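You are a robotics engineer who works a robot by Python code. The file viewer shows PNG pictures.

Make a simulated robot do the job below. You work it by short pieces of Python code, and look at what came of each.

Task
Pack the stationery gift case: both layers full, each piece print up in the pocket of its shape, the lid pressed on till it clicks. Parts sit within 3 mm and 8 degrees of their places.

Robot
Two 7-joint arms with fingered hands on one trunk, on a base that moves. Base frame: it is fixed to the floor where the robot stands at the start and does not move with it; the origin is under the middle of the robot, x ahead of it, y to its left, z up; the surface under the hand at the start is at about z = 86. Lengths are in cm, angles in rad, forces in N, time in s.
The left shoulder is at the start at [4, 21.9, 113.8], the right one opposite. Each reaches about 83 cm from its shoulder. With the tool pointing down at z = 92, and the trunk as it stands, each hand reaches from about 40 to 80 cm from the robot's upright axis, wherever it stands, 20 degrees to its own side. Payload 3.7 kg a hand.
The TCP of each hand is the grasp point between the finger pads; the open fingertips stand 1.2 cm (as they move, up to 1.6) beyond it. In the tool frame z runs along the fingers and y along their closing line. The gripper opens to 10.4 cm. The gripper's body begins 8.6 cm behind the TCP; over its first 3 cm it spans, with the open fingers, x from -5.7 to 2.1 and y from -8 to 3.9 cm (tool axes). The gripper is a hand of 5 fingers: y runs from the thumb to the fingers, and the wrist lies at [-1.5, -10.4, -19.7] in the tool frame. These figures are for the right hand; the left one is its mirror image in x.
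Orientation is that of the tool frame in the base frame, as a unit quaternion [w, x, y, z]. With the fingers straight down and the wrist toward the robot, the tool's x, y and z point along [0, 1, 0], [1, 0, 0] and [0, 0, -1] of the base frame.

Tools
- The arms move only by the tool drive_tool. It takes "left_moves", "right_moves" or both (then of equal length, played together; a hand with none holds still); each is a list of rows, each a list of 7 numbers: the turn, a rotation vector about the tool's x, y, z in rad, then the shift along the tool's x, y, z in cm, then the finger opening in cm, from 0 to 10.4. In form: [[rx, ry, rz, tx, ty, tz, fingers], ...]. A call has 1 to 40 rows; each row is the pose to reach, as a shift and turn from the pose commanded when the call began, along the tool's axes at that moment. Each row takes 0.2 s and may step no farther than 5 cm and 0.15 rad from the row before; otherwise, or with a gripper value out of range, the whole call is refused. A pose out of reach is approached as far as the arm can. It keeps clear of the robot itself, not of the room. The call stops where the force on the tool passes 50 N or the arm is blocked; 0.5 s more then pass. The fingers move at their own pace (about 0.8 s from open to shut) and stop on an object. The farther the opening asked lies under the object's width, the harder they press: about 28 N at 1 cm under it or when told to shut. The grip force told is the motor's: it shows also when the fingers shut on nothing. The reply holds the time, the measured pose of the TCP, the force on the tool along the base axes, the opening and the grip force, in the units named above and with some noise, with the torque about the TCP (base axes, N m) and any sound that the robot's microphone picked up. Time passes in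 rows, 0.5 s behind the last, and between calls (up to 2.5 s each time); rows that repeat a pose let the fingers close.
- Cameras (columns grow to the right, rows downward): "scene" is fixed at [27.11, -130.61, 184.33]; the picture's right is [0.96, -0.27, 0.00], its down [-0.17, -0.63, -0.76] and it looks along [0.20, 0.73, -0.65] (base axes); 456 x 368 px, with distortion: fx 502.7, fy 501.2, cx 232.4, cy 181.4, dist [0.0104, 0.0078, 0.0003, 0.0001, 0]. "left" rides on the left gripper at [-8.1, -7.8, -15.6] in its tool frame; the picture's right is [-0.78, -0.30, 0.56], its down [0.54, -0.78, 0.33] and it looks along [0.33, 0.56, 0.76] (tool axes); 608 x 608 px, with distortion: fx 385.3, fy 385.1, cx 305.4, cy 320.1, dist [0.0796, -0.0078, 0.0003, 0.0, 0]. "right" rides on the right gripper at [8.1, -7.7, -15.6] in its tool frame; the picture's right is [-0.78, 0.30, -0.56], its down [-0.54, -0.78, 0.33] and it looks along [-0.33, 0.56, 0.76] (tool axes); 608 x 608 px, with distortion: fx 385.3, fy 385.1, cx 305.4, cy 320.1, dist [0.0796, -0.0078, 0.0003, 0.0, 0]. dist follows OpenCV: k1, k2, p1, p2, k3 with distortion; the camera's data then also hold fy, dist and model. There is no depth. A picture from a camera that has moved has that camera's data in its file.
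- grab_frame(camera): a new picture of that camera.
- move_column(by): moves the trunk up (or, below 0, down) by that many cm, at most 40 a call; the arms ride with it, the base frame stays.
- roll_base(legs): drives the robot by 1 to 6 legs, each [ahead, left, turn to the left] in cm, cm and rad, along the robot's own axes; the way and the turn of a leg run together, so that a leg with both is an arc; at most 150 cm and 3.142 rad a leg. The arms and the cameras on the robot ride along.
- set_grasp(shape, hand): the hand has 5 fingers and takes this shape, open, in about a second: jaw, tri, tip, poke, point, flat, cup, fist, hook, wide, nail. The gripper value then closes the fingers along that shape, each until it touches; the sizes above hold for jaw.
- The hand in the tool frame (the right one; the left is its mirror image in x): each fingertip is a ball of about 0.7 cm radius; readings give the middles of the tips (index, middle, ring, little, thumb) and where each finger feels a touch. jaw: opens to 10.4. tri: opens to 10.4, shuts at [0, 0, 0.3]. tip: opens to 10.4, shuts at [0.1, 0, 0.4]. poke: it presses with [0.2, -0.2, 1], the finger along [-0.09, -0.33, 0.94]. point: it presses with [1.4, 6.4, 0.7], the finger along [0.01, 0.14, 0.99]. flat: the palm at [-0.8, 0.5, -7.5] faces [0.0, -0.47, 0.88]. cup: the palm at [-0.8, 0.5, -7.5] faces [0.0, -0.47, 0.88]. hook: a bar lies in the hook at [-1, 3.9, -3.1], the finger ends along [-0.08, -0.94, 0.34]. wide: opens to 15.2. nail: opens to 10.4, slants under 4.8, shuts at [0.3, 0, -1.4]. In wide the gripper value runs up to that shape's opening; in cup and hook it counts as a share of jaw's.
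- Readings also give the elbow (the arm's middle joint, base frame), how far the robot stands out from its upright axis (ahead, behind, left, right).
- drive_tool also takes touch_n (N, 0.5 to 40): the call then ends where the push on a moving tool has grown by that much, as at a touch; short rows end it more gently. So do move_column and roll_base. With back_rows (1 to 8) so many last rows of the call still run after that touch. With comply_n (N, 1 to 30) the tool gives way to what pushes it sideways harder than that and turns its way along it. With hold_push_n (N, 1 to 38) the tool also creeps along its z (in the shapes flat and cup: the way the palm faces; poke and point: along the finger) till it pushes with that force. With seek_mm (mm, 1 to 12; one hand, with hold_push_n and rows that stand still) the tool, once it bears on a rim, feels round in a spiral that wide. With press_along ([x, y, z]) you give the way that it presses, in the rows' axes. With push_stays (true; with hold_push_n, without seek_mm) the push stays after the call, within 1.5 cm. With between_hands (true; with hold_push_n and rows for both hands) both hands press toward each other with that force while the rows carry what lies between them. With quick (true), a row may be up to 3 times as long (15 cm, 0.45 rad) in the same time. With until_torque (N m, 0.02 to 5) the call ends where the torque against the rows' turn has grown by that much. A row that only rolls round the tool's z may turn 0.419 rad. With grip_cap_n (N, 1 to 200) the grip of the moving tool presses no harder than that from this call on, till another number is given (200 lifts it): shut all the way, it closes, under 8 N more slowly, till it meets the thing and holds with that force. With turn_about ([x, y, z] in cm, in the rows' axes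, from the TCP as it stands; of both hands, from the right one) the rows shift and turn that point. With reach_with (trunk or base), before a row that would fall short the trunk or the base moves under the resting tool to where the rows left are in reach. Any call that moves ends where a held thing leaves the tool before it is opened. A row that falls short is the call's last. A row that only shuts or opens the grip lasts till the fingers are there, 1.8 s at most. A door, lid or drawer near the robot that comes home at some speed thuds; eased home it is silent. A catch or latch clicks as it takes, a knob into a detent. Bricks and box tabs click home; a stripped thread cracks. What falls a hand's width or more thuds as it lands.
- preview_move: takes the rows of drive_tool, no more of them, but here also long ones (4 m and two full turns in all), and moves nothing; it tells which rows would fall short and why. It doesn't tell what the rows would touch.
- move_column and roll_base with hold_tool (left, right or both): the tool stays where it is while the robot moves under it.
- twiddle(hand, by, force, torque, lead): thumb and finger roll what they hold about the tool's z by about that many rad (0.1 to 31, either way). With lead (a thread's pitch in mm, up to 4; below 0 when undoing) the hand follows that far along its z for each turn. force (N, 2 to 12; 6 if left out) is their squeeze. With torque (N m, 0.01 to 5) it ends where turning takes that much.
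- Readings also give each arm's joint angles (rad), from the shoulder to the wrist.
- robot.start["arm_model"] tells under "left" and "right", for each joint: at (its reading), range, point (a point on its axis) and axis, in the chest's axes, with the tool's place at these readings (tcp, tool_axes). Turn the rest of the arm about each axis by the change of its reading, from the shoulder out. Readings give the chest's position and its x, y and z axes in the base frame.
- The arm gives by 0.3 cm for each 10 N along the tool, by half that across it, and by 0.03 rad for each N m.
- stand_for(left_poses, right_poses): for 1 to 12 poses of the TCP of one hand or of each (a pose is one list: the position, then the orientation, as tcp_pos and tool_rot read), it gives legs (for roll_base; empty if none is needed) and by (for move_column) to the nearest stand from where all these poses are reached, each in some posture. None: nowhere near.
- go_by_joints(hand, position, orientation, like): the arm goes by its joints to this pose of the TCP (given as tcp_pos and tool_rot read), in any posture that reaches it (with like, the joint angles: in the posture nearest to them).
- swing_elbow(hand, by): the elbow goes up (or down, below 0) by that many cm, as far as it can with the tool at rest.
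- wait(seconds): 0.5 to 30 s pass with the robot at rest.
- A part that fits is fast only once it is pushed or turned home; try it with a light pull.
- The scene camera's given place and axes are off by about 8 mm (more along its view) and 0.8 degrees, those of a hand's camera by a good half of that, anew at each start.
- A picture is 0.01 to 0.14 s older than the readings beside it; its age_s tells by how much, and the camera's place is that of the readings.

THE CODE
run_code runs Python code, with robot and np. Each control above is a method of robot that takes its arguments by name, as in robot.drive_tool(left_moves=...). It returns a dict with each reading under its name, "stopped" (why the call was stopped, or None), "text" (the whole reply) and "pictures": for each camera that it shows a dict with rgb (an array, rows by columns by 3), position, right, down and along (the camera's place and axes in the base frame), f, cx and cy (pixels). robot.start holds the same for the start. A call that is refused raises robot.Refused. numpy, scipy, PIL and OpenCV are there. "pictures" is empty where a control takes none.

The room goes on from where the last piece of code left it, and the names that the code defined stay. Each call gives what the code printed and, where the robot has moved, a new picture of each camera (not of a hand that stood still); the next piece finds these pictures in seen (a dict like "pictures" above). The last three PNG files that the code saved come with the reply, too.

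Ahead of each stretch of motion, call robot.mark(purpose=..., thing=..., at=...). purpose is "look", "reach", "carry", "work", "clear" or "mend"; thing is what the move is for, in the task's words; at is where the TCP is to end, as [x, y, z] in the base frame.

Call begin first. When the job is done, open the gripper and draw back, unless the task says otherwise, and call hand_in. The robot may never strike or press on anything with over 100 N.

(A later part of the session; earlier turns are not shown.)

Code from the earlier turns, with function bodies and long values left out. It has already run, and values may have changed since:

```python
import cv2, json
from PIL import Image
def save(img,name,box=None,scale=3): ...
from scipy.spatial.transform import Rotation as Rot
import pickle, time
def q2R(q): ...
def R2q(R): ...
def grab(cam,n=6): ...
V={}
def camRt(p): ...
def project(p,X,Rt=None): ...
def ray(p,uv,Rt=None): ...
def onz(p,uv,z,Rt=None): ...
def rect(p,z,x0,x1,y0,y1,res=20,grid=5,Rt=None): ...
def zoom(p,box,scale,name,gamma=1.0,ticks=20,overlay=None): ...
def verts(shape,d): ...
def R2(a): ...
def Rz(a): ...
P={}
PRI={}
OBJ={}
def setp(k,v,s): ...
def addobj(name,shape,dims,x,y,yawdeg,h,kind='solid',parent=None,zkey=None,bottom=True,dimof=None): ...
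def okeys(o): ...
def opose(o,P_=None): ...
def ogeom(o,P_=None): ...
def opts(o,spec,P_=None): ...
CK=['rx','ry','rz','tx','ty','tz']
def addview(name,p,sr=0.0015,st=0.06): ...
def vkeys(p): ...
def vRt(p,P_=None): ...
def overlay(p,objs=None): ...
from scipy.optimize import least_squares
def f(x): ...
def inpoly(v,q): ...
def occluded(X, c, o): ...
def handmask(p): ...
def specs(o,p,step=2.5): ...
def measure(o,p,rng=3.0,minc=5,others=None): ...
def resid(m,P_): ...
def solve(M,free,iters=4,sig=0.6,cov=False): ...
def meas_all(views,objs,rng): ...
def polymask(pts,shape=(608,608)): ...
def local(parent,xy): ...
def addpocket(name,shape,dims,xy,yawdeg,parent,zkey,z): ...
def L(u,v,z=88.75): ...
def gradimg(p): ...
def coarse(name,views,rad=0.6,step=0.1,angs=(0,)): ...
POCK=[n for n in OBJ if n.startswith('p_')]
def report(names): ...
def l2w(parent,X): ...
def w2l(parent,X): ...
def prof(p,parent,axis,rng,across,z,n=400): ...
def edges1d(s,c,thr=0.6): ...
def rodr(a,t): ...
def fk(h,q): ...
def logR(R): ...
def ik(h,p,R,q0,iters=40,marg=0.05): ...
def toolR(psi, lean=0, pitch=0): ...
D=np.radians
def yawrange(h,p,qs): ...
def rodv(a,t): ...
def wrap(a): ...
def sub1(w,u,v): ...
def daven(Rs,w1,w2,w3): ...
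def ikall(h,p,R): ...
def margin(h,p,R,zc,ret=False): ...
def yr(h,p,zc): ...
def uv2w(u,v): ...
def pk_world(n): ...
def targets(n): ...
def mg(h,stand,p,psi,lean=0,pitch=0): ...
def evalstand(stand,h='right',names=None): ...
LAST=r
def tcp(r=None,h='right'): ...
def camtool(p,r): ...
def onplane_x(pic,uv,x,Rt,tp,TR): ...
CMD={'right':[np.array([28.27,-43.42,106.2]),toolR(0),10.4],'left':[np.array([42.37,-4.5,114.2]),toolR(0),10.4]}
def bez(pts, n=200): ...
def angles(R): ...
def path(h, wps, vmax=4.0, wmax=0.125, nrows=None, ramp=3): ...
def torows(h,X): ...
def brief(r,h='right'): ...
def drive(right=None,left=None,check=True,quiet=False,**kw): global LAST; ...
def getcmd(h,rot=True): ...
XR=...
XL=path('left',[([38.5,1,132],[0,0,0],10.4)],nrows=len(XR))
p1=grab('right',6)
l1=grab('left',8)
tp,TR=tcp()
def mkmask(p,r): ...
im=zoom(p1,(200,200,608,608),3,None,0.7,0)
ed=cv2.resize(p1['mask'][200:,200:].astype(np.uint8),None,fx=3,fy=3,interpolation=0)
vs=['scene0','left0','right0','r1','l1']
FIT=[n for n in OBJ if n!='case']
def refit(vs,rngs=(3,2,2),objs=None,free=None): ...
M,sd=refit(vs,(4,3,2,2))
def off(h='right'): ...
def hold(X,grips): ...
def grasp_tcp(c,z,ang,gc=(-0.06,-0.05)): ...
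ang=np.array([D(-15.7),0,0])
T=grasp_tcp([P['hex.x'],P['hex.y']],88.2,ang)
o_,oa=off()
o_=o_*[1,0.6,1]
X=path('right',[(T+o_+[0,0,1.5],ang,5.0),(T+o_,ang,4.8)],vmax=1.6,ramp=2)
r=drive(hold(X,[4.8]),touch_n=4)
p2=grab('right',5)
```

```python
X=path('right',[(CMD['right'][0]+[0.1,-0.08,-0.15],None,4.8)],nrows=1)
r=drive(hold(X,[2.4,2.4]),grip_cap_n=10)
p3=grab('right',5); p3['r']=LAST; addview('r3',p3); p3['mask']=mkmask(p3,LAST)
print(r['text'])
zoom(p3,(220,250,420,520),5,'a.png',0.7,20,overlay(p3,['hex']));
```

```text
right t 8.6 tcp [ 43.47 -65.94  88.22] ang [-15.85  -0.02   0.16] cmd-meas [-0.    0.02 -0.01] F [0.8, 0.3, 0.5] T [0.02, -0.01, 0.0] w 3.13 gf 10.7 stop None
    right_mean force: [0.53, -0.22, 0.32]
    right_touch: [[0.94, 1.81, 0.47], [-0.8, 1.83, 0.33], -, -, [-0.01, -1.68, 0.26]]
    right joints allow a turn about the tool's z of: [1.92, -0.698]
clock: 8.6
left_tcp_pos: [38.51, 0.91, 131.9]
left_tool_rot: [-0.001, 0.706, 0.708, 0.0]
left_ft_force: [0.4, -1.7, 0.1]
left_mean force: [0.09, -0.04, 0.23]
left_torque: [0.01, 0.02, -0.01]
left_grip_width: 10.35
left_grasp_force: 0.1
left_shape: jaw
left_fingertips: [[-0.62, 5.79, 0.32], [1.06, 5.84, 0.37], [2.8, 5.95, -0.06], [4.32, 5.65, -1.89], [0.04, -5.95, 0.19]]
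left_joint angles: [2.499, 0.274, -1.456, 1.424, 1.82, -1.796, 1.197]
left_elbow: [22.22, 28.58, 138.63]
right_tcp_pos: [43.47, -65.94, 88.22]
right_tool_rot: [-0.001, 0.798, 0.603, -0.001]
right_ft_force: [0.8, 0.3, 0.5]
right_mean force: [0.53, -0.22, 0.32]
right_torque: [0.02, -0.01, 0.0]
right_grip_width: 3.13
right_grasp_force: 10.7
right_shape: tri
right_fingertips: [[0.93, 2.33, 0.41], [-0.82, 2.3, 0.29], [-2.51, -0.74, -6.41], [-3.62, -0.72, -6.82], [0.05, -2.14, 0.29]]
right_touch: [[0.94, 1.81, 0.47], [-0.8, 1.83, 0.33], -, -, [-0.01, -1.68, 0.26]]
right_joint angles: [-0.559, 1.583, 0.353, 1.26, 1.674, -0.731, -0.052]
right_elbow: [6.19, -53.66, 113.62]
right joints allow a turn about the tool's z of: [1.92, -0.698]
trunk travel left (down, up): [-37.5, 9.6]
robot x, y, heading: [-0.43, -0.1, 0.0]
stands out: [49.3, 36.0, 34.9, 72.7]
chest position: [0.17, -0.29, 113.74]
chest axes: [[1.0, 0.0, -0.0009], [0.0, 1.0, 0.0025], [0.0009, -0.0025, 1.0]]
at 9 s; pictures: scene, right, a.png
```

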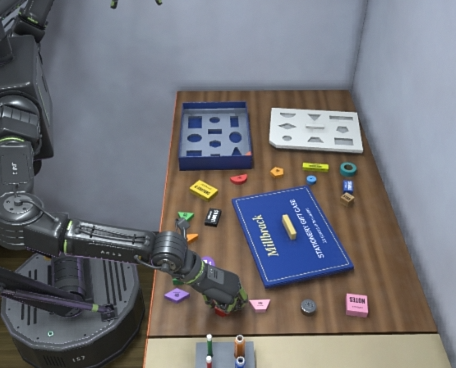

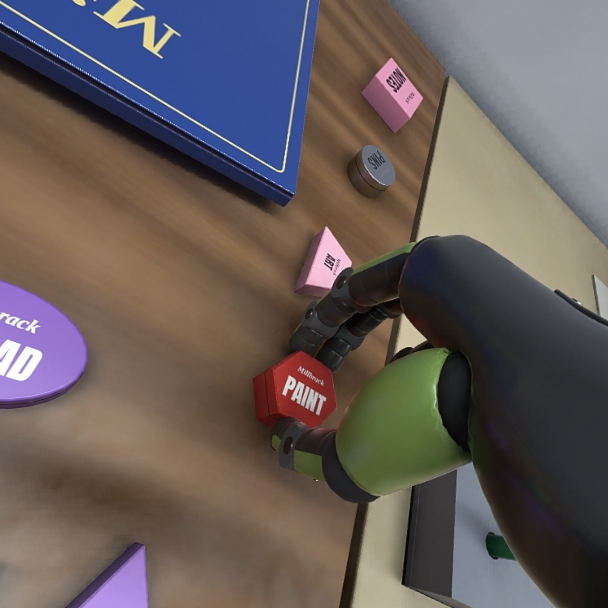

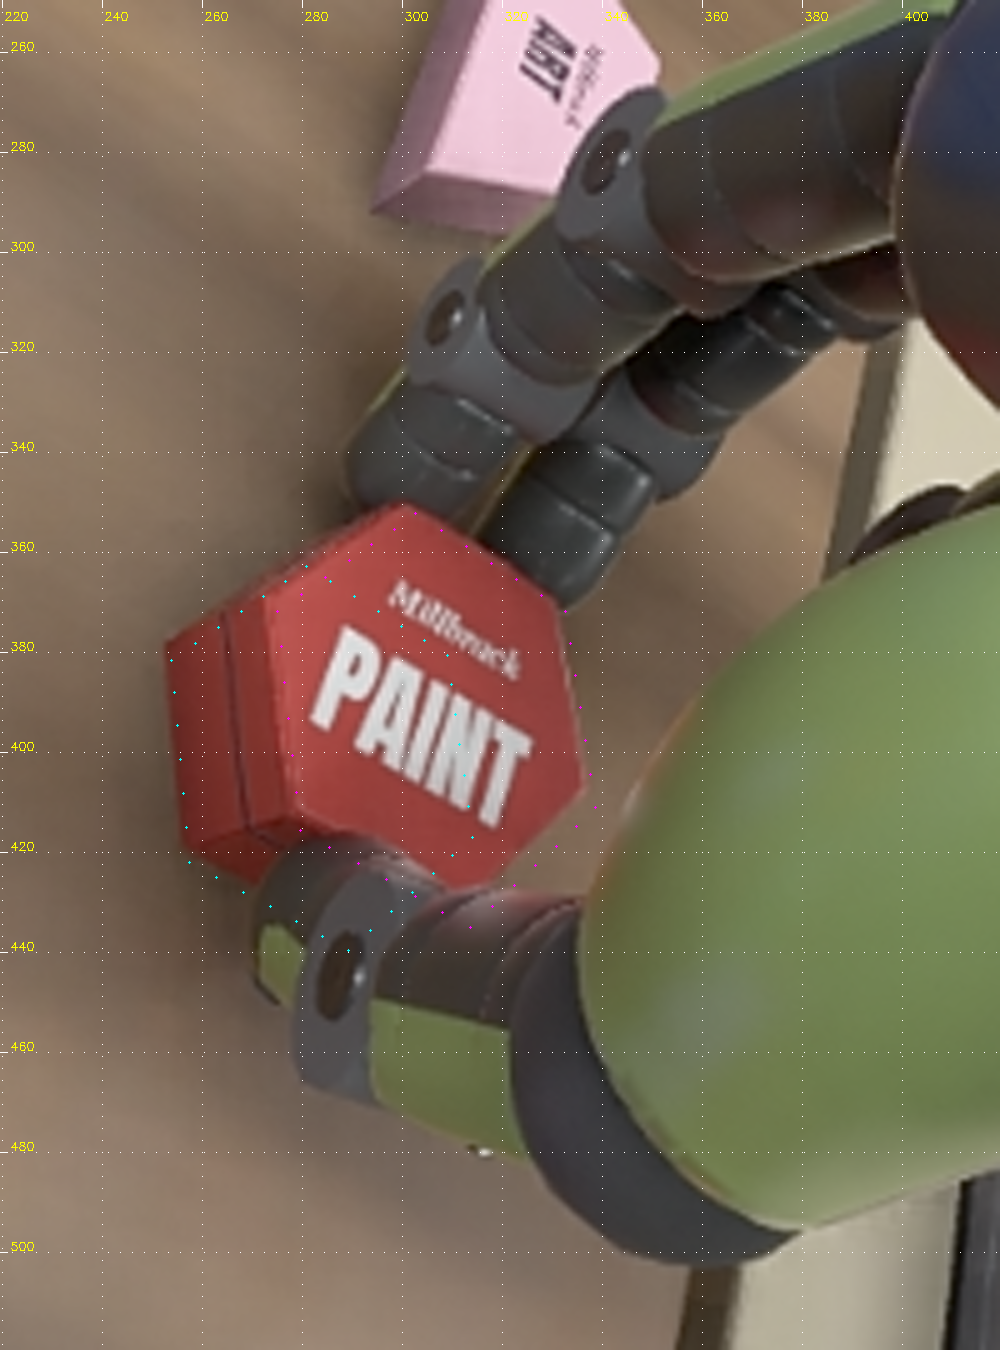

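```python
PRESENT=[n for n in OBJ]
for k in V:
    if 'nom' in V[k]: V[k]['objs']=list(PRESENT)
MC={}
def mount_nom():
    a=[camtool(p,p['r']) for p in V.values() if p.get('cam')=='right' and 'r' in p]
    return Rot.from_matrix([x[0] for x in a]).mean().as_matrix(),np.mean([x[1] for x in a],0)
MN=mount_nom(); print(MN)
def toolpose(p,P_=None):
    P_=P_ or P; R,t=vRt(p,P_); e=np.array([P_['right.'+k] for k in CK])
    Rm=MN[0]@Rot.from_rotvec(e[:3]).as_matrix(); tm=MN[1]+MN[0]@e[3:]
    Rt=R@Rm.T; return t-Rt@tm,Rt
def mount():
    e=np.array([P['right.'+k] for k in CK]); return MN[0]@Rot.from_rotvec(e[:3]).as_matrix(),MN[1]+MN[0]@e[3:]
def copyobj(src,name,x,y,a,parent=None,z0k=None):
    o=OBJ[src]; q=addobj(name,o['shape'],[0]*len(o['dk']),x,y,np.degrees(a),0,zkey=o['hk'],dimof=src,parent=parent); q['z0k']=z0k; return q
def fitviews(new,rngs=(3,2,1.5),glob=True,extra_free=()):
    for i,rng in enumerate(rngs):
        for k in new: MC[k]=meas_all([k],[n for n in V[k]['objs'] if not OBJ[n].get('skip')],rng)
        if glob and i==len(rngs)-1:
            sd=solve([m for l in MC.values() for m in l],[k for k in P if not k.startswith(('none.','tmp.','ih.'))],2,cov=True)
        else:
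            objs={m['o']['name'] for k in new for m in MC[k]}
            fr=[k_+'.v'+c for k_ in new for c in CK]+[n+s for n in objs if OBJ[n]['kind']=='solid' for s in('.x','.y','.a')]+['case.x','case.y','case.a']+list(extra_free)
            sd=solve([m for l in MC.values() for m in l if m['p']['name'] in new or m['o']['name'] in objs or m['o']['parent']],fr,2,cov=True)
    return sd
def vstat(k):
    r=np.concatenate([resid(m,P) for m in MC[k]]); print(k,'n',len(r),'med|r| %.2f'%np.median(np.abs(r)),'corr',np.array([P[k+'.v'+c] for c in CK]).round(4))
for c in CK: setp('none.'+c,0,1e-6); setp('tmp.v'+c,0,1e-6)
def inhand(name,p,G0,sig=(0.2,0.2,0.04,0.015,0.015,0.08),rngs=(3,2,1.5),show=None,mask=None):
    src=OBJ[name]; o=dict(src); o.update(name='ih',parent=None,z0k=None)
    for k,v in(('ih.x',-500),('ih.y',0),('ih.a',0)): setp(k,v,1e-6)
    O=np.array([-500,0,P['zt']]); Rm,tm=mount()
    def G(d): return G0[0]@Rot.from_rotvec(d[3:]).as_matrix(),G0[1]+G0[0]@d[:3]
    def cam(d): R,t=G(d); return R.T@Rm,O+R.T@(tm-t)
    q=dict(p); q.update(cam='none',name='tmp',objs=[]); d=np.zeros(6)
    if mask is not None: q['mask']=mask
    for rng in rngs:
        q['nom']=cam(d); m=measure(o,q,rng); X=opts(o,m['s'])
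        rf=lambda d:((project(q,X,cam(d))-m['uv'])*m['nr']).sum(1)
        for it in range(3):
            w=m['w']/0.6*np.sqrt(0.5/(1+(rf(d)/0.7)**2))
            d=least_squares(lambda d:np.r_[rf(d)*w,d/np.array(sig)],d).x
    print('inhand',name,'d',d[:3].round(3),np.degrees(d[3:]).round(2),'n',len(X),'med %.2f'%np.median(np.abs(rf(d))))
    return G(d),m
def Gfrom(obj,p):
    tp,TR=toolpose(p); c,a=opose(OBJ[obj]); z0=ogeom(OBJ[obj])[1]
    return TR.T@Rz(a),TR.T@(np.r_[c,z0]-tp)
def outline3(name,Rw,tw,step=0.15):
    o=OBJ[name]; v=verts(o['shape'],[P[k] for k in o['dk']]); n=len(v)
    pts=np.concatenate([np.linspace(v[i],v[(i+1)%n],max(2,int(np.linalg.norm(v[i]-v[(i+1)%n])/step))) for i in range(n)])
    return [np.c_[pts,np.full(len(pts),z)]@Rw.T+tw for z in(P[o['hk']],0)]
def ovhand(name,p,G):
    tp,TR=toolpose(p); a,b=outline3(name,TR@G[0],tp+TR@G[1]); return [(project(p,a,vRt(p)),(255,0,255)),(project(p,b,vRt(p)),(0,255,255))]
for k in vs: MC[k]=meas_all([k],FIT,2)
copyobj('hex','hex_g',P['hex.x']+0.1,P['hex.y'],P['hex.a']); V['r3']['objs']=[n for n in PRESENT if n!='hex']+['hex_g']
t=time.time(); sd=fitviews(['r2','r3']); print(time.time()-t)
for k in MC: vstat(k)
report(['hex','hex_g']); print('zt',P['zt'],sd['zt']); print(np.array([P['right.'+k] for k in CK]))
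G=Gfrom('hex_g',p3); print(G,toolpose(p3)[0],tcp()[0])
G1,m=inhand('hex',p3,G); print(G1[1])
zoom(p3,(230,310,370,460),7,'a.png',0.7,0,ovhand('hex',p3,G1)+[(m['uv'],(255,255,0))]);
```

```text
(array([[-0.776, -0.535, -0.333],
       [ 0.296, -0.776,  0.557],
       [-0.557,  0.334,  0.761]]), array([  8.111,  -7.769, -15.553]))
2.283036947250366
scene0 n 608 med|r| 0.15 corr [-0.     0.    -0.     0.001 -0.002  0.001]
left0 n 907 med|r| 0.09 corr [ 0.    -0.     0.    -0.017  0.007 -0.027]
right0 n 769 med|r| 0.13 corr [ 0.001  0.001  0.     0.042 -0.028 -0.031]
r1 n 578 med|r| 0.12 corr [ 0.001  0.     0.001 -0.102  0.043 -0.045]
l1 n 732 med|r| 0.08 corr [-0.    -0.    -0.     0.016 -0.008  0.023]
r2 n 564 med|r| 0.12 corr [-0.001 -0.001 -0.001 -0.035  0.001  0.07 ]
r3 n 502 med|r| 0.11 corr [-0.001 -0.    -0.001  0.094 -0.014  0.015]
hex        x 43.35 y -65.91 a 74.3 h 2.10 dims [1.97]
hex_g      x 43.51 y -65.97 a 75.3 h 2.10 dims [1.97]
zt 86.26536200353969 0.22857981652018272
[-0.003  0.001 -0.005 -0.049  0.059  0.312]
(array([[ 1.   , -0.021, -0.   ],
       [-0.021, -1.   , -0.002],
       [-0.   ,  0.002, -1.   ]]), array([0.03 , 0.046, 1.973])) [ 43.465 -65.988  88.238] [ 43.47 -65.94  88.22]
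inhand hex d [-0.003 -0.035 -0.003] [-0.69  0.1   0.41] n 72 med 0.23
[0.028 0.081 1.975]
at 9 s; pictures: a.png
```

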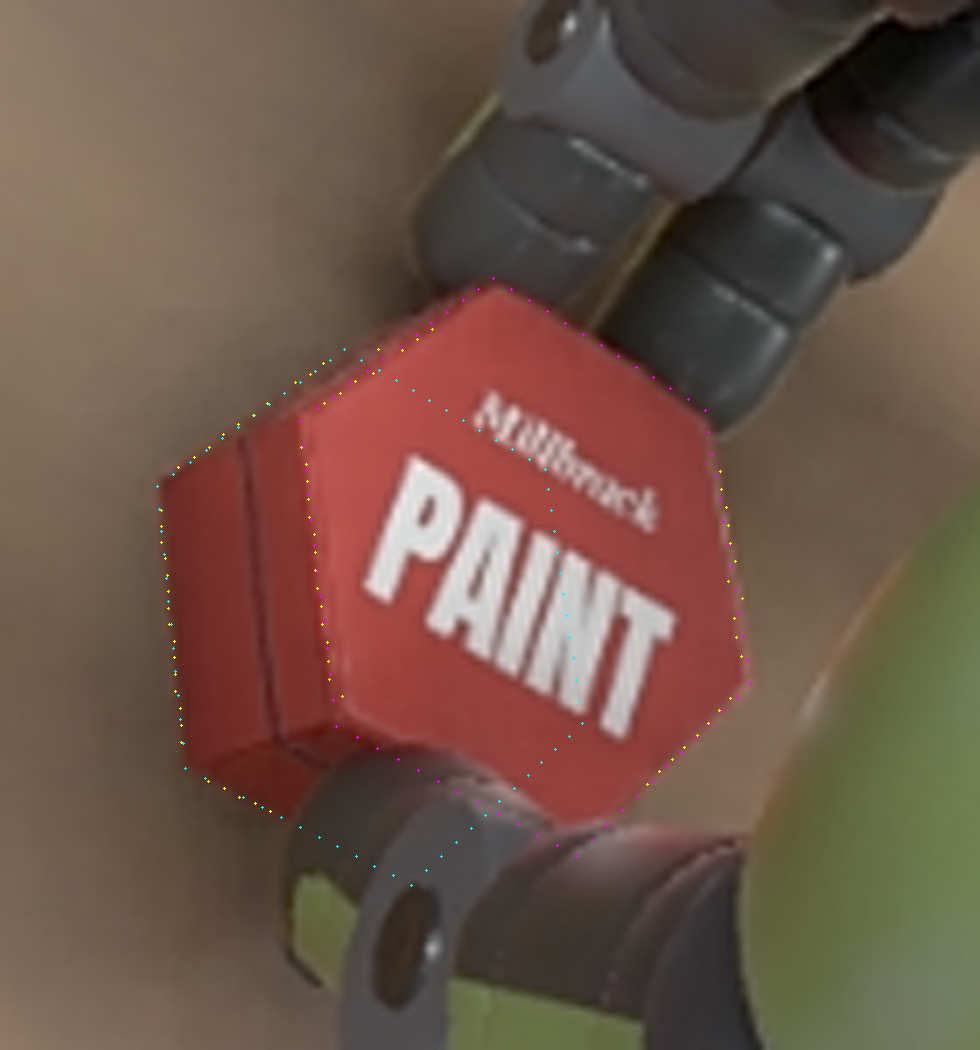

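```python
tp,TR=toolpose(p3)
for nm,uv,x in[('idxPIP',(341,282),1.75),('idxDIP',(309,313),1.68),('thIP',(288,445),0.9)]: print(nm,onplane_x(p3,uv,x,p3['Rt'],tp,TR))
def handspheres(w,shape='tri',closed=True):
    # w: gap between the pads
    ty=w/2+0.6; out=[]
    def caps(pts,rs):
        pts=np.array(pts,float)
        for i in range(len(pts)-1):
            for t in np.linspace(0,1,6): out.append(np.r_[pts[i]*(1-t)+pts[i+1]*t,rs[i]*(1-t)+rs[i+1]*t])
    dip=np.interp(ty,[1.2,2.33,3.25,4.2,5.74],[2.5,3.45,4.15,4.7,5.25]); pip=np.interp(ty,[1.2,2.33,3.25,4.2,5.74],[3.7,4.3,4.7,4.8,4.5]); zd=np.interp(ty,[2.3,3.25,5.74],[-0.9,-0.95,-1.5])
    xi=0.87 if shape=='tri' else 0.15
    caps([[xi,ty,0.38],[xi,dip,zd],[xi,pip,-3.3],[1,2.3,-8]],[0.7,0.75,0.85,0.95])
    if shape=='tri': caps([[-0.85,ty,0.38],[-0.85,dip+np.interp(ty,[2.3,5.8],[0.1,1.0]),-0.9],[-0.85,pip+np.interp(ty,[2.3,5.8],[0.4,1.7]),-3.4],[-0.9,3,-8.2]],[0.7,0.75,0.85,0.95])
    else: caps([[-1,3,-8.2],[-1,3.2,-3.1],[-1,0.6,-3.6],[-1,-0.8,-5]],[0.9,0.85,0.8,0.7])
    ip=np.interp(ty,[1.2,2.14,3.37,4.2,5.97],[2.4,3.15,4.05,4.55,5.38])
    caps([[0,-ty,0.3],[0,-ip,-1.7],[0.2,-4.2,-5.5],[0.3,-3.3,-9]],[0.7,0.88,1.05,1.7])
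    caps([[-2.7,2.6,-8],[-2.7,2.8,-3.2],[-2.6,0.4,-3.9],[-2.5,-0.7,-5.4]],[0.9,0.85,0.78,0.7])
    caps([[-4.4,1.5,-8.2],[-4.4,2.0,-4.2],[-4.0,0.2,-4.2],[-3.7,-0.75,-6]],[0.85,0.8,0.75,0.7])
    return np.array(out)
def sdf_box(X,c,hs):
    d=np.abs(X-c)-hs; return np.linalg.norm(np.maximum(d,0),axis=-1)+np.minimum(d.max(-1),0)
CASE=dict(hx=10.7,hy=14.45,t=0.3,h=5.55,ledge=13.9,lh=2.7)
def sdf_case(Xw):
    X=w2l('case',Xw); a=np.abs(X)*[1,1,0]+X*[0,0,1]; C=CASE
    d=np.minimum(sdf_box(a,np.array([C['hx']+C['t']/2,0,0]),np.array([C['t']/2,C['hy']+C['t'],C['h']])),sdf_box(a,np.array([0,C['hy']+C['t']/2,0]),np.array([C['hx']+C['t'],C['t']/2,C['h']])))
    d=np.minimum(d,sdf_box(a,np.array([0,(C['hy']+C['ledge'])/2,0]),np.array([C['hx'],(C['hy']-C['ledge'])/2,C['lh']])))
    key=np.maximum(sdf_box(X,np.array([C['hx']-1.15,-C['hy']+1.15,4]),np.array([1.15,1.15,1.4])),((C['hx']-X[...,0])+(X[...,1]+C['hy'])-2.3)/1.414)
    return np.minimum(d,key)
def sdf_prism(Xw,n):
    v,z0,z1=ogeom(OBJ[n]); e=np.roll(v,-1,0)-v; nr=np.c_[e[:,1],-e[:,0]]; nr/=np.linalg.norm(nr,axis=1)[:,None]
    d2=(Xw[...,:2]@nr.T-(nr*v).sum(1)).max(-1); dz=Xw[...,2]-z1
    return np.hypot(np.maximum(d2,0),np.maximum(dz,0))+np.minimum(np.maximum(d2,dz),0)
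addobj('lidh','rect',[1.2,7],0,0,0,2.2,parent='lid'); OBJ['lidh'].update(z0k='lid.h',skip=True,bottom=False)
addobj('trayh','rect',[6.3,1.1],0,0,0,1.1,parent='tray'); OBJ['trayh'].update(z0k='tray.h',skip=True,bottom=False)
PRESENT+=['lidh','trayh']
SHAPE='tri'
def clearance(X,held=None,G=None,ignore=(),w=None,pr=True):
    res={}
    X=np.array(X); X=np.concatenate([np.linspace(X[i],X[i+1],4,endpoint=False) for i in range(len(X)-1)]+[X[-1:]])
    pts=np.concatenate(outline3(held,G[0],G[1],0.5)) if held else np.zeros((0,3))
    for i,x in enumerate(X):
        Sp=handspheres(w if w is not None else x[6],SHAPE); ns=len(Sp); Sp=np.r_[Sp,np.c_[pts,np.zeros(len(pts))]]
        W=x[:3]+Sp[:,:3]@toolR(*x[3:6]).T
        for n in PRESENT:
            if n in ignore or n==held or OBJ[n]['kind']!='solid': continue
            d=(sdf_case(W) if n=='case' else sdf_prism(W,n))-Sp[:,3]; j=d.argmin()
            if d[j]<res.get(n,(2.0,))[0]: res[n]=(round(float(d[j]),2),round(i/4,1),'piece' if j>=ns else Sp[j,:3].round(1).tolist())
    if pr: print('clear',sorted(res.items(),key=lambda a:a[1][0])[:4])
    return res
def place_pose(name,G,zb,psi_hint,sym):
    # tool pose that puts the held piece level over its pocket with its bottom at height zb
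    c,a=opose(OBJ['p_'+name]); best=None
    for k in range(sym):
        Rp=Rz(a+2*np.pi*k/sym); Rt=Rp@G[0].T; an=angles(Rt); an[0]=psi_hint+wrap(an[0]-psi_hint)
        if best is None or abs(an[0]-psi_hint)<abs(best[1][0]-psi_hint): best=(np.r_[c,zb]-Rt@G[1],an)
    return best
G=Gfrom('hex_g',p3); PRESENT.remove('hex')
T,an=place_pose('hex',G,P['zt']+P['ins.h']+0.8,D(-14),6); print(T,np.degrees(an))
s0=CMD['right'][0]
X=path('right',[([s0[0],s0[1],97.5],None,None),([T[0],T[1],98],an,None),(T,an,None)])
print(len(X)); clearance(np.r_[[np.r_[s0,angles(CMD['right'][1]),2.4]],X],'hex',G,w=3.5)
print(robot.preview_move(right_moves=torows('right',X))['text'])
```

```text
idxPIP [[ 1.75   4.037 -3.265]]
idxDIP [[ 1.68   3.251 -0.981]]
thIP [[ 0.9   -3.263 -1.865]]
[56.889 -6.214 90.128] [-14.7    -0.004   0.11 ]
20
clear []
right hand would fall short: row 16, 17, 18, 19, 20 (row 16: joint 1, 2 at its end (1 is at the shoulder); short by 1.1 cm and 0.0 rad; another posture of the arm reaches the last pose; with reach_with the robot looks for a place from which the rows are in reach)
right fingertips at the last pose, as now bent (base frame): [[59.3, -6.0, 89.7], [58.9, -7.6, 89.8], [55.6, -8.5, 96.4], [55.3, -9.6, 96.9], [54.7, -5.7, 89.8]]
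at 9 s; pictures: scene
```

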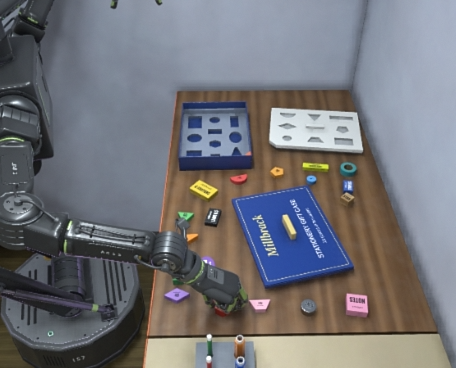

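```python
def pv(X): return robot.preview_move(right_moves=torows('right',X))['text'].split('\n')[0][:200]
for mid in([43,-40,98],[40,-40,98],[36,-45,98],[32,-45,98],[40,-30,96]):
    X=path('right',[([s0[0],s0[1],97],None,None),(mid,None,None),([T[0],T[1]-2,99],an,None),(T,an,None)])
    print(mid,len(X),pv(X))
```

```text
[43, -40, 98] 21 right hand would fall short: row 17, 18, 19, 20, 21 (row 17: joint 1, 2 at its end (1 is at the shoulder); short by 1.6 cm and 0.0 rad; another posture of the arm reaches the last pose; with reach_wit
[40, -40, 98] 21 right hand would fall short: row 17, 18, 19, 20, 21 (row 17: joint 1, 2 at its end (1 is at the shoulder); short by 1.4 cm and 0.0 rad; another posture of the arm reaches the last pose; with reach_wit
[36, -45, 98] 21 right hand would fall short: row 17, 18, 19, 20, 21 (row 17: joint 1, 2 at its end (1 is at the shoulder); short by 1.0 cm and 0.0 rad; another posture of the arm reaches the last pose; with reach_wit
[32, -45, 98] 22 right hand would fall short: row 18, 19, 20, 21, 22 (row 18: joint 1, 2 at its end (1 is at the shoulder); short by 1.0 cm and 0.0 rad; another posture of the arm reaches the last pose; with reach_wit
[40, -30, 96] 21 right hand would fall short: row 17, 18, 19, 20, 21 (row 17: joint 1, 2 at its end (1 is at the shoulder); short by 1.6 cm and 0.0 rad; another posture of the arm reaches the last pose; with reach_wit
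at 9 s; pictures: scene
```

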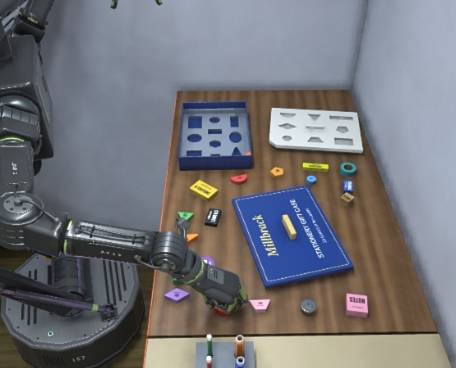

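```python
robot.mark(purpose='carry',thing='hexagonal paint pot',at=[56.9,-6.2,88.5])
X=path('right',[([s0[0],s0[1],92],None,None),([s0[0],s0[1]+3,94],None,None)],vmax=2.5,ramp=2)
r=drive(X); print(r['right_joint angles'],r['right_elbow'])
r=robot.swing_elbow(hand='right',by=-11); LAST=r; brief(r); print(r['right_joint angles'],r['right_elbow'])
print(getcmd('right'),CMD['right'])
X=path('right',[([46,-54,98.5],None,None),([T[0],T[1],98],an,None),(T,an,None)])
print(len(X),pv(X))
```

```text
right t 10.2 tcp [ 43.4  -63.03  94.  ] ang [-15.85  -0.02   0.16] cmd-meas [0.07 0.11 0.  ] F [-1.2, -0.1, -0.2] T [0.01, -0.01, 0.03] w 3.13 gf 10.5 stop None
    right_touch: [[0.88, 1.84, 0.44], [-0.81, 1.8, 0.39], -, -, [-0.02, -1.73, 0.35]]
    right joints allow a turn about the tool's z of: [2.269, -1.047]
[-0.48, 1.48, 0.586, 1.424, 1.417, -1.018, 0.093] [4.93, -53.62, 111.7]
right t 11.7 tcp [ 43.44 -63.    93.97] ang [-15.85   0.14   0.18] cmd-meas [0.03 0.08 0.03] F [0.4, 0.0, -0.6] T [0.0, -0.01, -0.02] w 3.1 gf 9.9 stop None
    right_touch: [[0.89, 1.83, 0.38], [-0.83, 1.73, 0.34], -, -, [0.01, -1.7, 0.31]]
[0.218, 1.115, 0.401, 1.422, 1.005, -1.417, -0.065] [8.89, -50.86, 101.07]
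(array([ 43.44 , -62.973,  93.972]), array([[ 0.27 ,  0.963, -0.   ],
       [ 0.963, -0.27 , -0.   ],
       [-0.   ,  0.   , -1.   ]])) [array([ 43.466, -62.922,  94.   ]), array([[ 0.271,  0.963,  0.   ],
       [ 0.963, -0.271,  0.   ],
       [ 0.   ,  0.   , -1.   ]]), np.float64(2.4)]
19 every row is in reach
at 12 s; pictures: scene, right
```

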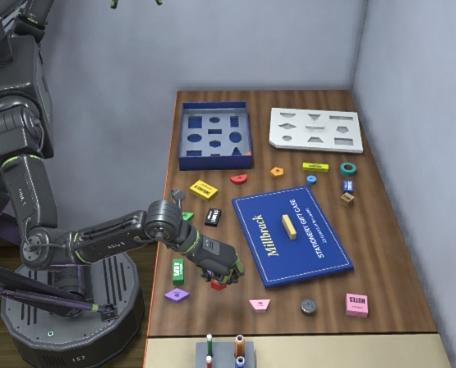

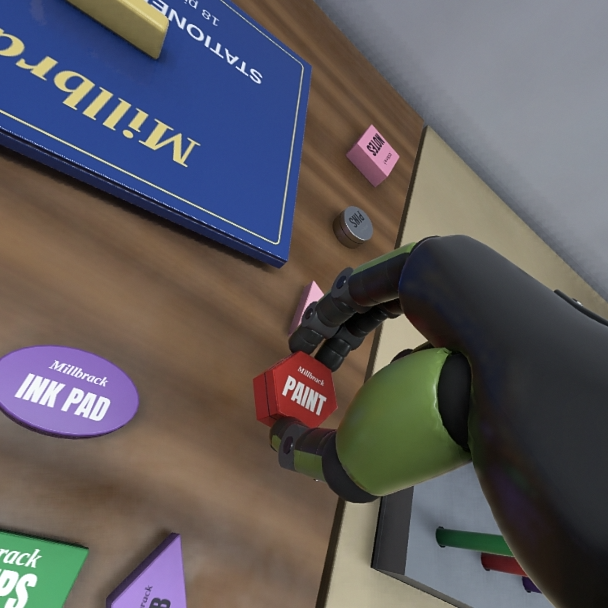

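```python
NV=[3]
def heldmask(p,name,G):
    Rm,tm=mount(); X=np.concatenate(outline3(name,G[0],G[1],0.3)); uv=project(p,X,(Rm,tm))
    m=np.zeros((608,608),np.uint8); cv2.fillConvexPoly(m,cv2.convexHull(np.round(uv).astype(np.int32)),1)
    return cv2.dilate(m,np.ones((9,9),np.uint8))>0
def snap(held=None,G=None,n=4,fit=True,**kw):
    NV[0]+=1; k='r%d'%NV[0]; p=grab('right',n); p['r']=LAST; addview(k,p); p['hmask']=mkmask(p,LAST); p['mask']=p['hmask'].copy(); p['objs']=list(PRESENT)
    if held: p['mask']|=heldmask(p,held,G)
    if fit: p['sd']=fitviews([k],**kw); vstat(k)
    return p
p4=snap('hex',G)
CMD['right'][0]=np.array([43.45,-62.96,93.98])
X=path('right',[([46,-54,98.5],None,None),([T[0],T[1],98],an,None),(T,an,None)]); clearance(X,'hex',G,w=3.5)
r=drive(X); print(r['right_joint angles'],r['right_elbow'])
p5=snap('hex',G,rngs=(5,3,2,1.5))
G1,m=inhand('hex',p5,G,mask=p5['hmask'])
report(['case']+POCK[:10]); print('zt',P['zt'],np.array([P['right.'+k] for k in CK]))
zoom(p5,(0,0,608,608),2.3,'a.png',0.8,0,overlay(p5,POCK[:10]+['case'])+ovhand('hex',p5,G1))
zoom(p5,(220,310,370,470),7,'b.png',0.7,0,overlay(p5,POCK[:10])+ovhand('hex',p5,G1));
```

```text
r4 n 559 med|r| 0.12 corr [0.002 0.    0.001 0.005 0.011 0.077]
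clear []
right t 16.7 tcp [56.92 -6.36 90.11] ang [-14.63  -0.04   0.32] cmd-meas [-0.03  0.15  0.02] F [0.2, 0.0, -0.8] T [0.0, 0.02, 0.02] w 3.19 gf 9.9 stop None
    right_touch: [[0.94, 1.7, 0.41], [-0.83, 1.72, 0.34], -, -, [-0.03, -1.7, 0.31]]
    right joints allow a turn about the tool's z of: [1.571, -2.443]
[1.009, 0.22, -0.901, 1.588, 0.335, -1.777, 1.073] [30.91, -27.26, 98.02]
r5 n 991 med|r| 0.11 corr [-0.     0.001 -0.001 -0.06   0.038  0.054]
inhand hex d [-0.026  0.028 -0.014] [ 1.13 -1.39 -1.36] n 76 med 0.19
case       x 57.80 y -2.99 a -13.6 h 5.60 dims [21.9 29.5]
p_crayons  x -6.63 y 8.91 a 89.9 h 1.12 dims [7.12 4.46]
p_tape     x -6.61 y -0.00 a -0.0 h 1.12 dims [4.69]
p_notes    x -6.59 y -8.91 a -0.0 h 1.12 dims [4.77 4.79]
p_sharp    x -0.00 y 10.02 a -0.0 h 1.12 dims [3.56]
p_staples  x 0.01 y 3.34 a 0.0 h 1.12 dims [4.58 2.72]
p_hex      x -0.00 y -3.33 a 90.0 h 1.12 dims [2.09]
p_stamp    x -0.00 y -10.04 a 0.0 h 1.12 dims [2.91 2.93]
p_clips    x 6.61 y 8.89 a 90.0 h 1.12 dims [6.47 2.78]
p_ink      x 6.60 y 0.00 a 90.0 h 1.12 dims [6.27 4.1 ]
p_drop     x 6.59 y -8.56 a 90.0 h 1.12 dims [6.6  3.51 0.64]
zt 86.22399278047156 [-0.003  0.002 -0.004 -0.031  0.114  0.355]
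at 17 s; pictures: scene, right, a.png, b.png
```

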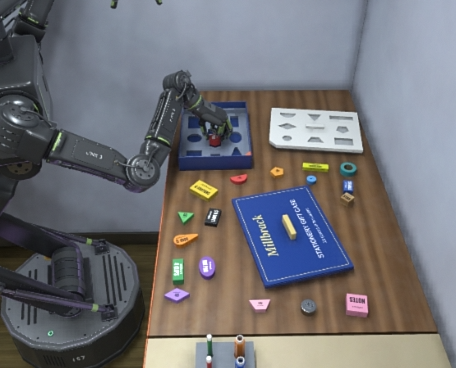

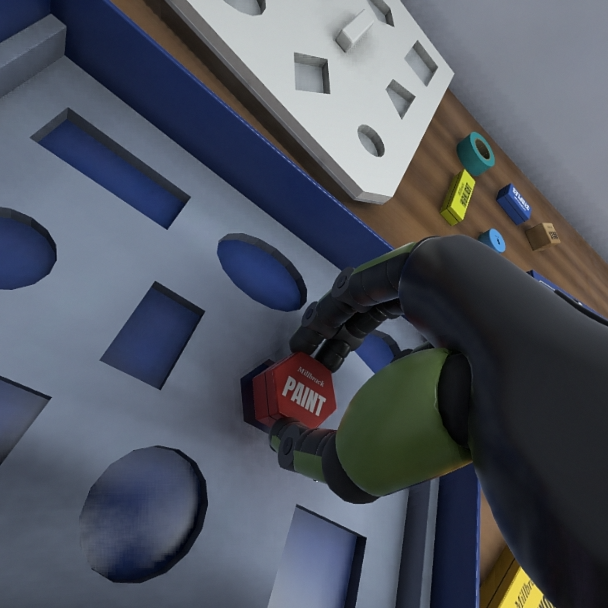

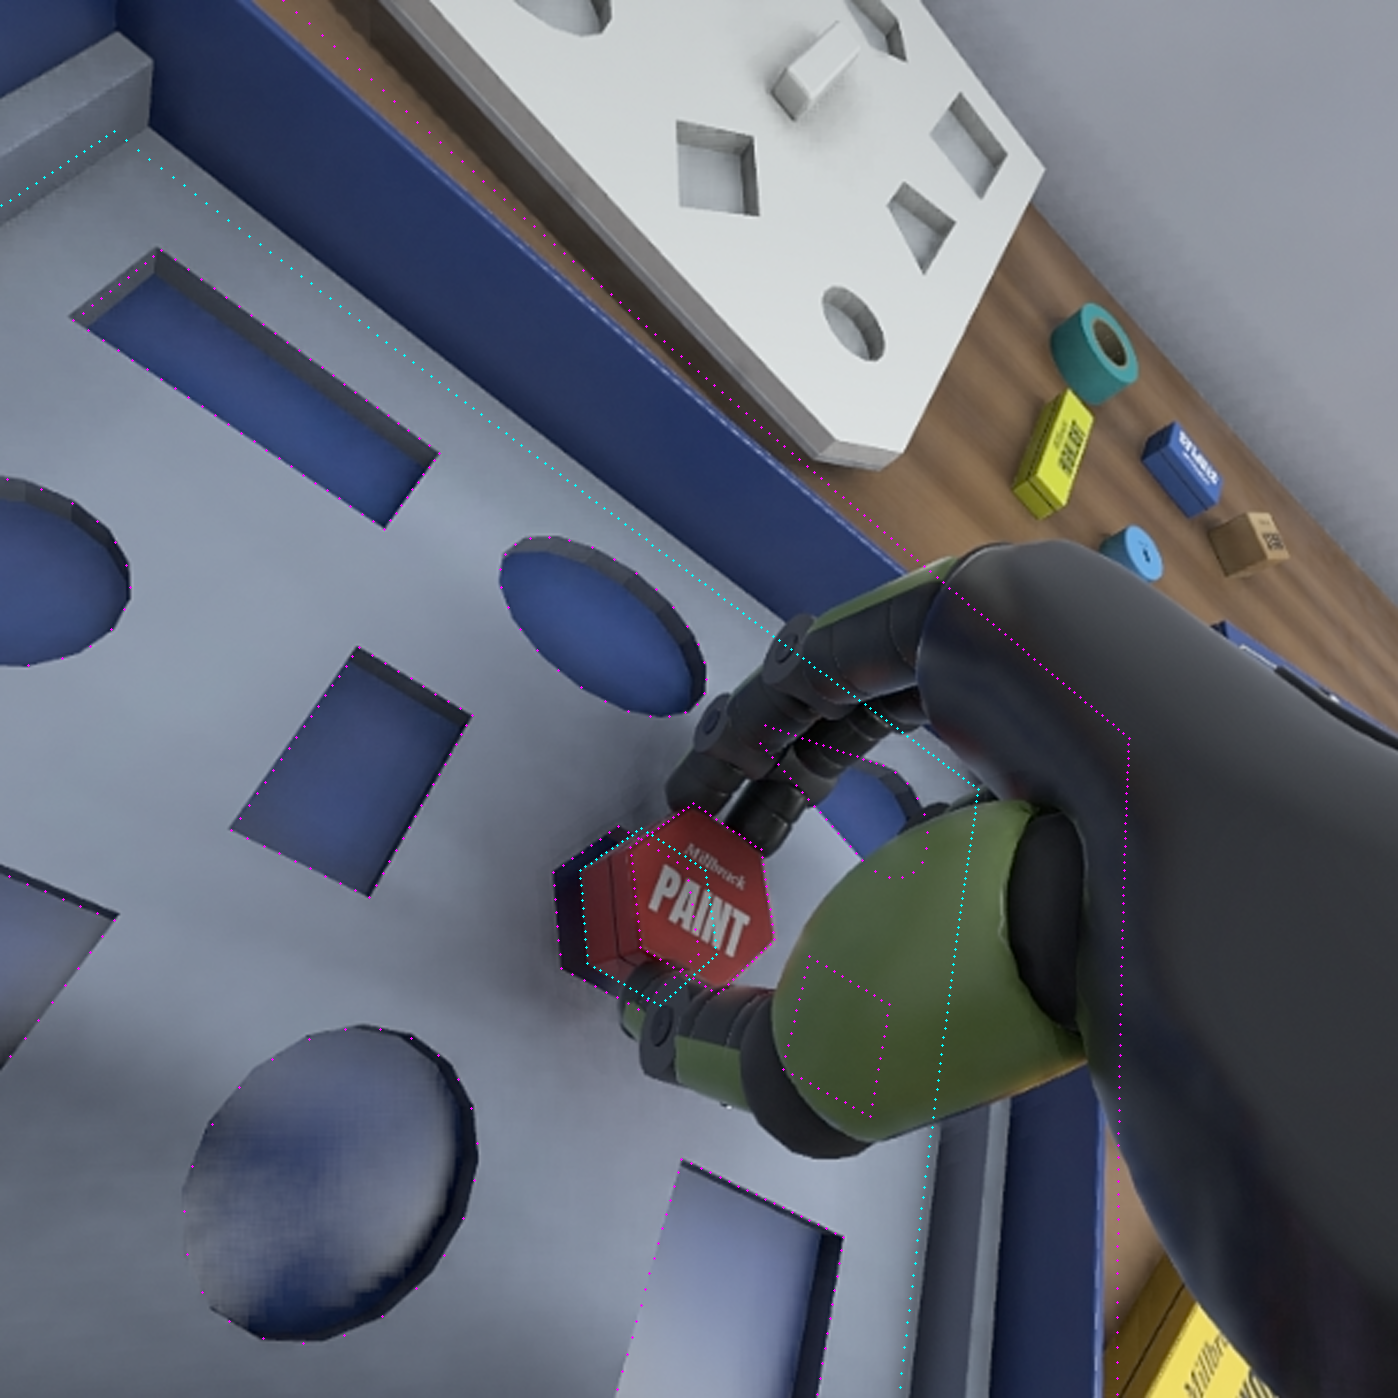

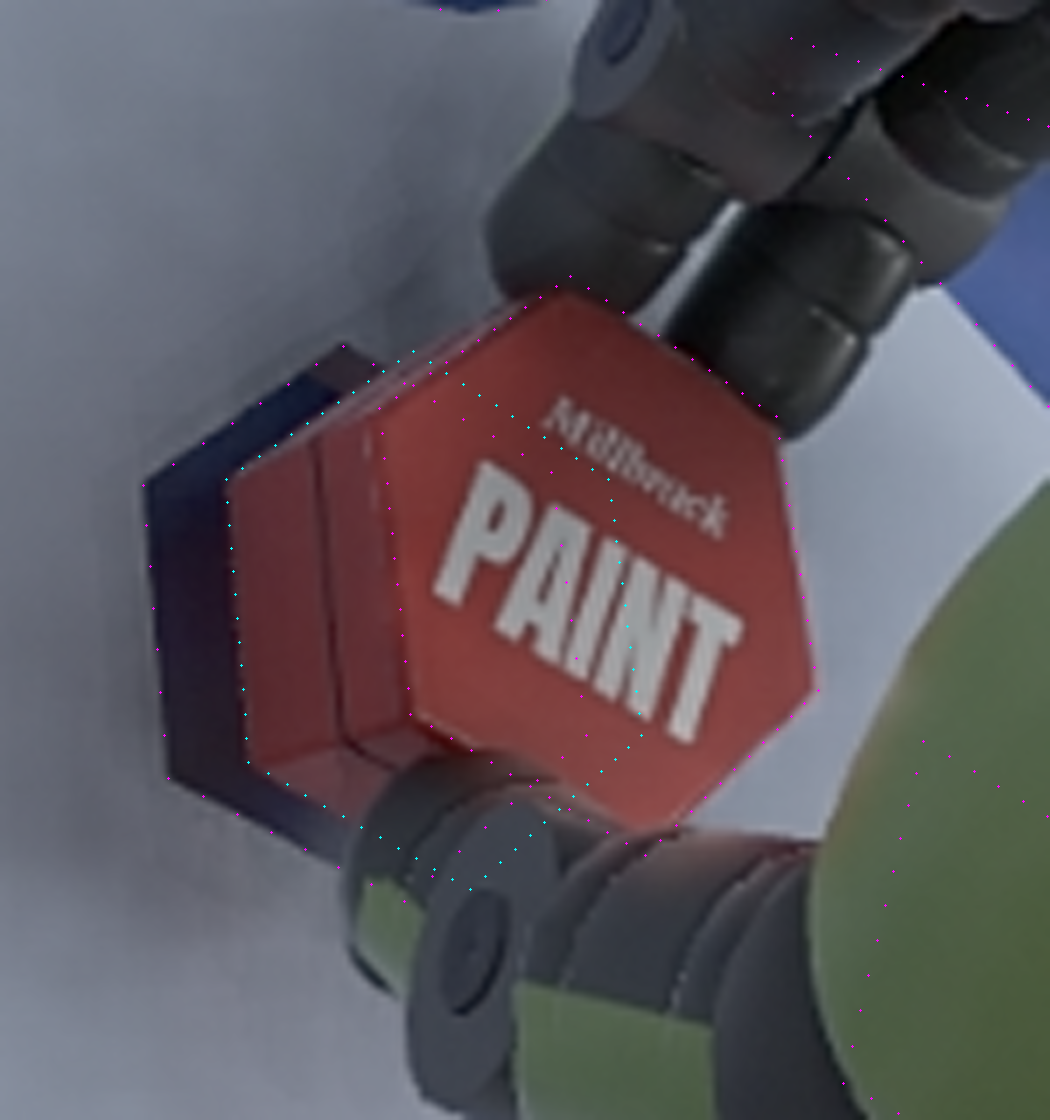

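```python
for k in V:
    if 'nom' in V[k]: V[k]['wt']={'scene':0.25,'left':0.2}.get(V[k]['cam'],1)
V['right0']['wt']=0.5
MC['r5']=meas_all(['r5'],[n for n in p5['objs'] if not OBJ[n].get('skip')],4); solve([m for l in MC.values() for m in l],[k for k in P if not k.startswith(('none.','tmp.','ih.'))],2)
fitviews(['r5'],(3,2,1.5))
def misfit(name,p,G,sym):
    tp,TR=toolpose(p); Rw=TR@G[0]; tw=tp+TR@G[1]; c,a=opose(OBJ['p_'+name])
    da=wrap((np.arctan2(Rw[1,0],Rw[0,0])-a)*sym)/sym; zr=ogeom(OBJ['p_'+name])[2]
    return np.r_[tw[:2]-c,tw[2]-zr],da,np.degrees(Rw[:2,2])
for g in(G,G1): 
    e,da,tl=misfit('hex',p5,g,6); print(e,np.degrees(da),tl)
report(POCK+['tray']); print(toolpose(p5)[0],tcp()[0])
print('cam',w2l('case',p5['Rt'][1]))
zi=P['ins.h']
s,c=prof(p5,'case',0,(9,22),(1,9),zi,700); print('far',edges1d(s,c,25))
s,c=prof(p5,'case',0,(4,9),(7.5,10.5),zi,400); print('clips pocket',edges1d(s,c,25))
s,c=prof(p5,'case',1,(-21,-11),(-8,-5),zi,600); print('right end',edges1d(s,c,25))
s,c=prof(p5,'case',1,(12.5,17),(7,9.5),zi,400); print('left end',edges1d(s,c,25))
for k in('left0','l1'):
    print(k,w2l('case',V[k]['Rt'][1]))
    s,c=prof(V[k],'case',0,(9,16),(-6,6),zi); print('far',edges1d(s,c,30))
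    s,c=prof(V[k],'case',0,(-13,-9),(-5,-3),zi); print('near',edges1d(s,c,30))
```

```text
[-0.046 -0.188  0.761] 0.14398890675595927 [0.321 0.057]
[-0.079 -0.207  0.748] -1.2400502893816032 [ 1.078 -1.566]
p_crayons  x -6.64 y 8.90 a 90.0 h 1.21 dims [7.15 4.43]
p_tape     x -6.59 y -0.00 a -0.0 h 1.21 dims [4.74]
p_notes    x -6.59 y -8.92 a -0.0 h 1.21 dims [4.77 4.78]
p_sharp    x 0.00 y 10.03 a -0.0 h 1.21 dims [3.65]
p_staples  x 0.00 y 3.34 a 0.0 h 1.21 dims [4.58 2.78]
p_hex      x -0.00 y -3.34 a 90.0 h 1.21 dims [2.1]
p_stamp    x -0.00 y -10.04 a 0.0 h 1.21 dims [2.91 2.92]
p_clips    x 6.59 y 8.91 a 90.0 h 1.21 dims [6.58 2.78]
p_ink      x 6.59 y 0.00 a 90.0 h 1.21 dims [6.3 4.1]
p_drop     x 6.58 y -8.56 a 90.0 h 1.21 dims [6.6  3.53 0.62]
p_half     x -8.93 y 6.36 a -90.0 h 2.58 dims [5.39 2.78]
p_tri      x 0.02 y 6.58 a -90.0 h 2.58 dims [4.7  4.06]
p_high     x 8.91 y 6.59 a -0.0 h 2.58 dims [7.68 2.11]
p_rhomb    x -8.92 y -0.04 a -0.0 h 2.58 dims [6.32 3.83]
p_pent     x 8.90 y -0.04 a -90.0 h 2.58 dims [2.19]
p_blue     x -8.93 y -6.63 a -0.0 h 2.58 dims [2.93]
p_trap     x -0.02 y -6.52 a 90.0 h 2.58 dims [5.24 2.53 2.78]
p_leads    x 8.89 y -6.62 a -0.0 h 2.58 dims [5.74 3.57]
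tray       x 90.09 y -8.25 a -21.4 h 2.58 dims [28.99 21.07  2.31]
[56.938 -6.358 90.136] [56.92 -6.36 90.11]
cam [-7.467  4.6   19.218]
far [(np.float64(9.39), 31, [101, 111, 128]), (np.float64(10.43), 41, [64, 73, 90]), (np.float64(10.6), 1071, [15, 22, 46]), (np.float64(10.75), 83, [17, 25, 50]), (np.float64(11.08), 25, [20, 29, 56]), (np.float64(11.25), 28, [22, 31, 59]), (np.float64(11.42), 29, [24, 34, 63]), (np.float64(15.84), 586, [61, 76, 124]), (np.float64(16.01), 411, [68, 70, 97]), (np.float64(16.14), 269, [82, 71, 70]), (np.float64(16.25), 241, [86, 69, 56]), (np.float64(16.85), 88, [57, 46, 36]), (np.float64(17.18), 54, [44, 36, 30]), (np.float64(17.41), 48, [36, 31, 26]), (np.float64(18.22), 91, [50, 47, 45]), (np.float64(18.65), 123, [73, 72, 73]), (np.float64(18.82), 113, [83, 82, 84]), (np.float64(19.06), 95, [96, 95, 97]), (np.float64(19.55), 38, [107, 106, 106]), (np.float64(20.12), 170, [138, 139, 139]), (np.float64(20.34), 154, [157, 159, 159]), (np.float64(20.66), 158, [182, 186, 186]), (np.float64(20.9), 152, [199, 204, 205])]
clips pocket [(np.float64(5.09), 117, [88, 102, 131]), (np.float64(5.2), 1623, [31, 47, 89]), (np.float64(5.3), 128, [33, 49, 93]), (np.float64(5.45), 40, [35, 52, 98]), (np.float64(6.73), 40, [33, 48, 90]), (np.float64(6.86), 35, [32, 46, 87]), (np.float64(7.03), 32, [30, 43, 83]), (np.float64(7.33), 165, [35, 41, 53]), (np.float64(7.73), 38, [41, 46, 58]), (np.float64(7.87), 59, [62, 70, 85]), (np.float64(7.98), 1307, [109, 119, 136]), (np.float64(8.11), 88, [105, 115, 133])]
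right end [(np.float64(-19.98), 31, [0, 1, 2]), (np.float64(-19.48), 30, [1, 2, 4]), (np.float64(-19.0), 30, [2, 3, 6]), (np.float64(-18.53), 30, [3, 4, 8]), (np.float64(-18.03), 28, [4, 5, 10]), (np.float64(-16.43), 341, [24, 27, 31]), (np.float64(-16.04), 106, [31, 35, 40]), (np.float64(-15.84), 33, [30, 33, 38]), (np.float64(-15.67), 240, [17, 19, 25]), (np.float64(-15.52), 39, [17, 19, 26]), (np.float64(-15.06), 29, [17, 20, 26]), (np.float64(-14.41), 25, [11, 13, 18]), (np.float64(-13.9), 472, [39, 43, 50]), (np.float64(-13.55), 147, [55, 60, 69]), (np.float64(-13.04), 122, [69, 76, 87]), (np.float64(-12.54), 112, [77, 85, 97]), (np.float64(-12.02), 105, [84, 92, 105]), (np.float64(-11.47), 121, [78, 84, 97]), (np.float64(-11.3), 1289, [14, 17, 27]), (np.float64(-11.07), 35, [11, 14, 23])]
left end [(np.float64(13.53), 55, [80, 88, 100]), (np.float64(13.71), 78, [73, 81, 92]), (np.float64(13.88), 412, [59, 65, 76]), (np.float64(14.02), 67, [63, 70, 82]), (np.float64(14.19), 47, [67, 74, 87]), (np.float64(14.27), 43, [68, 75, 89]), (np.float64(14.37), 30, [66, 74, 88]), (np.float64(14.45), 70, [65, 72, 86]), (np.float64(14.51), 61, [63, 70, 83]), (np.float64(14.58), 55, [62, 69, 82]), (np.float64(14.65), 80, [67, 74, 88]), (np.float64(14.74), 397, [71, 78, 91]), (np.float64(14.83), 234, [62, 68, 80]), (np.float64(14.91), 159, [58, 64, 74]), (np.float64(14.96), 153, [54, 59, 69]), (np.float64(15.03), 139, [50, 55, 63]), (np.float64(15.11), 137, [45, 50, 58]), (np.float64(15.17), 142, [41, 46, 53]), (np.float64(15.22), 147, [37, 41, 48]), (np.float64(15.3), 138, [33, 37, 42]), (np.float64(15.35), 141, [30, 33, 38]), (np.float64(15.5), 537, [7, 9, 17]), (np.float64(15.62), 30, [5, 7, 13]), (np.float64(15.69), 48, [4, 6, 11]), (np.float64(15.74), 52, [3, 4, 8]), (np.float64(15.82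), 54, [2, 3, 6]), (np.float64(15.88), 63, [1, 1, 3]), (np.float64(15.93), 66, [0, 0, 0]), (np.float64(16.0), 64, [0, 0, 0])]
left0 [-20.016 -15.095  43.47 ]
far [(np.float64(10.65), 314, [33, 41, 61]), (np.float64(13.84), 118, [63, 65, 97]), (np.float64(14.14), 119, [89, 75, 78])]
near [(np.float64(-12.54), 41, [89, 73, 60]), (np.float64(-12.2), 32, [81, 68, 57]), (np.float64(-11.16), 251, [42, 34, 36]), (np.float64(-10.9), 54, [40, 31, 41]), (np.float64(-10.66), 33, [45, 36, 46]), (np.float64(-9.89), 229, [53, 63, 102]), (np.float64(-9.61), 292, [93, 104, 128])]
l1 [-25.104 -10.624  61.538]
far [(np.float64(10.65), 266, [40, 48, 69]), (np.float64(11.16), 30, [29, 38, 66]), (np.float64(13.14), 105, [63, 66, 97]), (np.float64(13.54), 94, [86, 72, 72]), (np.float64(14.42), 32, [103, 80, 59])]
near [(np.float64(-12.57), 32, [108, 93, 80]), (np.float64(-11.19), 276, [53, 44, 47]), (np.float64(-10.85), 41, [43, 35, 45]), (np.float64(-9.84), 267, [71, 80, 116]), (np.float64(-9.64), 249, [100, 112, 141])]
at 17 s; pictures: none, as the robot has not moved
```

```python
CASE.update(hx=10.6,hy=14.6,t=0.3,h=5.27,ledge=13.9,lh=2.78)
for k,v in(('case.h',5.27),('case.d0',21.8),('case.d1',29.8)): setp(k,v,0.01)
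setp('floor',0.41,0.03)
tpm=tcp()[0]; des=(tpm+toolpose(p5)[0])/2+[0.06,0.195,-0.755+0.22]
an=angles(CMD['right'][1])+[D(0.4),0,0]; print(des)
X=path('right',[(des,an,None)],nrows=3,ramp=1)
r=drive(X,check=False)
p6=snap('hex',G)
G2,m=inhand('hex',p6,G,mask=p6['hmask'])
for g in(G,G2): 
    e,da,tl=misfit('hex',p6,g,6); print(e,np.degrees(da),tl)
print(toolpose(p6)[0],tcp()[0])
zoom(p6,(220,310,370,470),7,'b.png',0.6,0,overlay(p6,POCK[:10])+ovhand('hex',p6,G2));
```

```text
[56.989 -6.164 89.588]
right t 17.8 tcp [57.01 -6.24 89.7 ] ang [-14.63  -0.04   0.32] cmd-meas [-0.02  0.08 -0.11] F [0.7, -0.2, -0.3] T [-0.02, 0.02, 0.03] w 3.19 gf 10.3 stop None
    right_touch: [[0.91, 1.73, 0.43], [-0.85, 1.63, 0.33], -, -, [0.0, -1.69, 0.37]]
    right joints allow a turn about the tool's z of: [0.524, -2.443]
r6 n 1140 med|r| 0.07 corr [-0.001 -0.    -0.001  0.05  -0.054  0.025]
inhand hex d [ 0.016  0.01  -0.026] [ 1.13 -1.35 -1.11] n 74 med 0.18
[ 0.086 -0.101  0.233] 0.07703355931242939 [0.325 0.067]
[ 0.079 -0.084  0.207] -1.0547680548749716 [ 1.096 -1.515]
[57.046 -6.238 89.58 ] [57.01 -6.24 89.7 ]
at 18 s; pictures: scene, right, b.png
```

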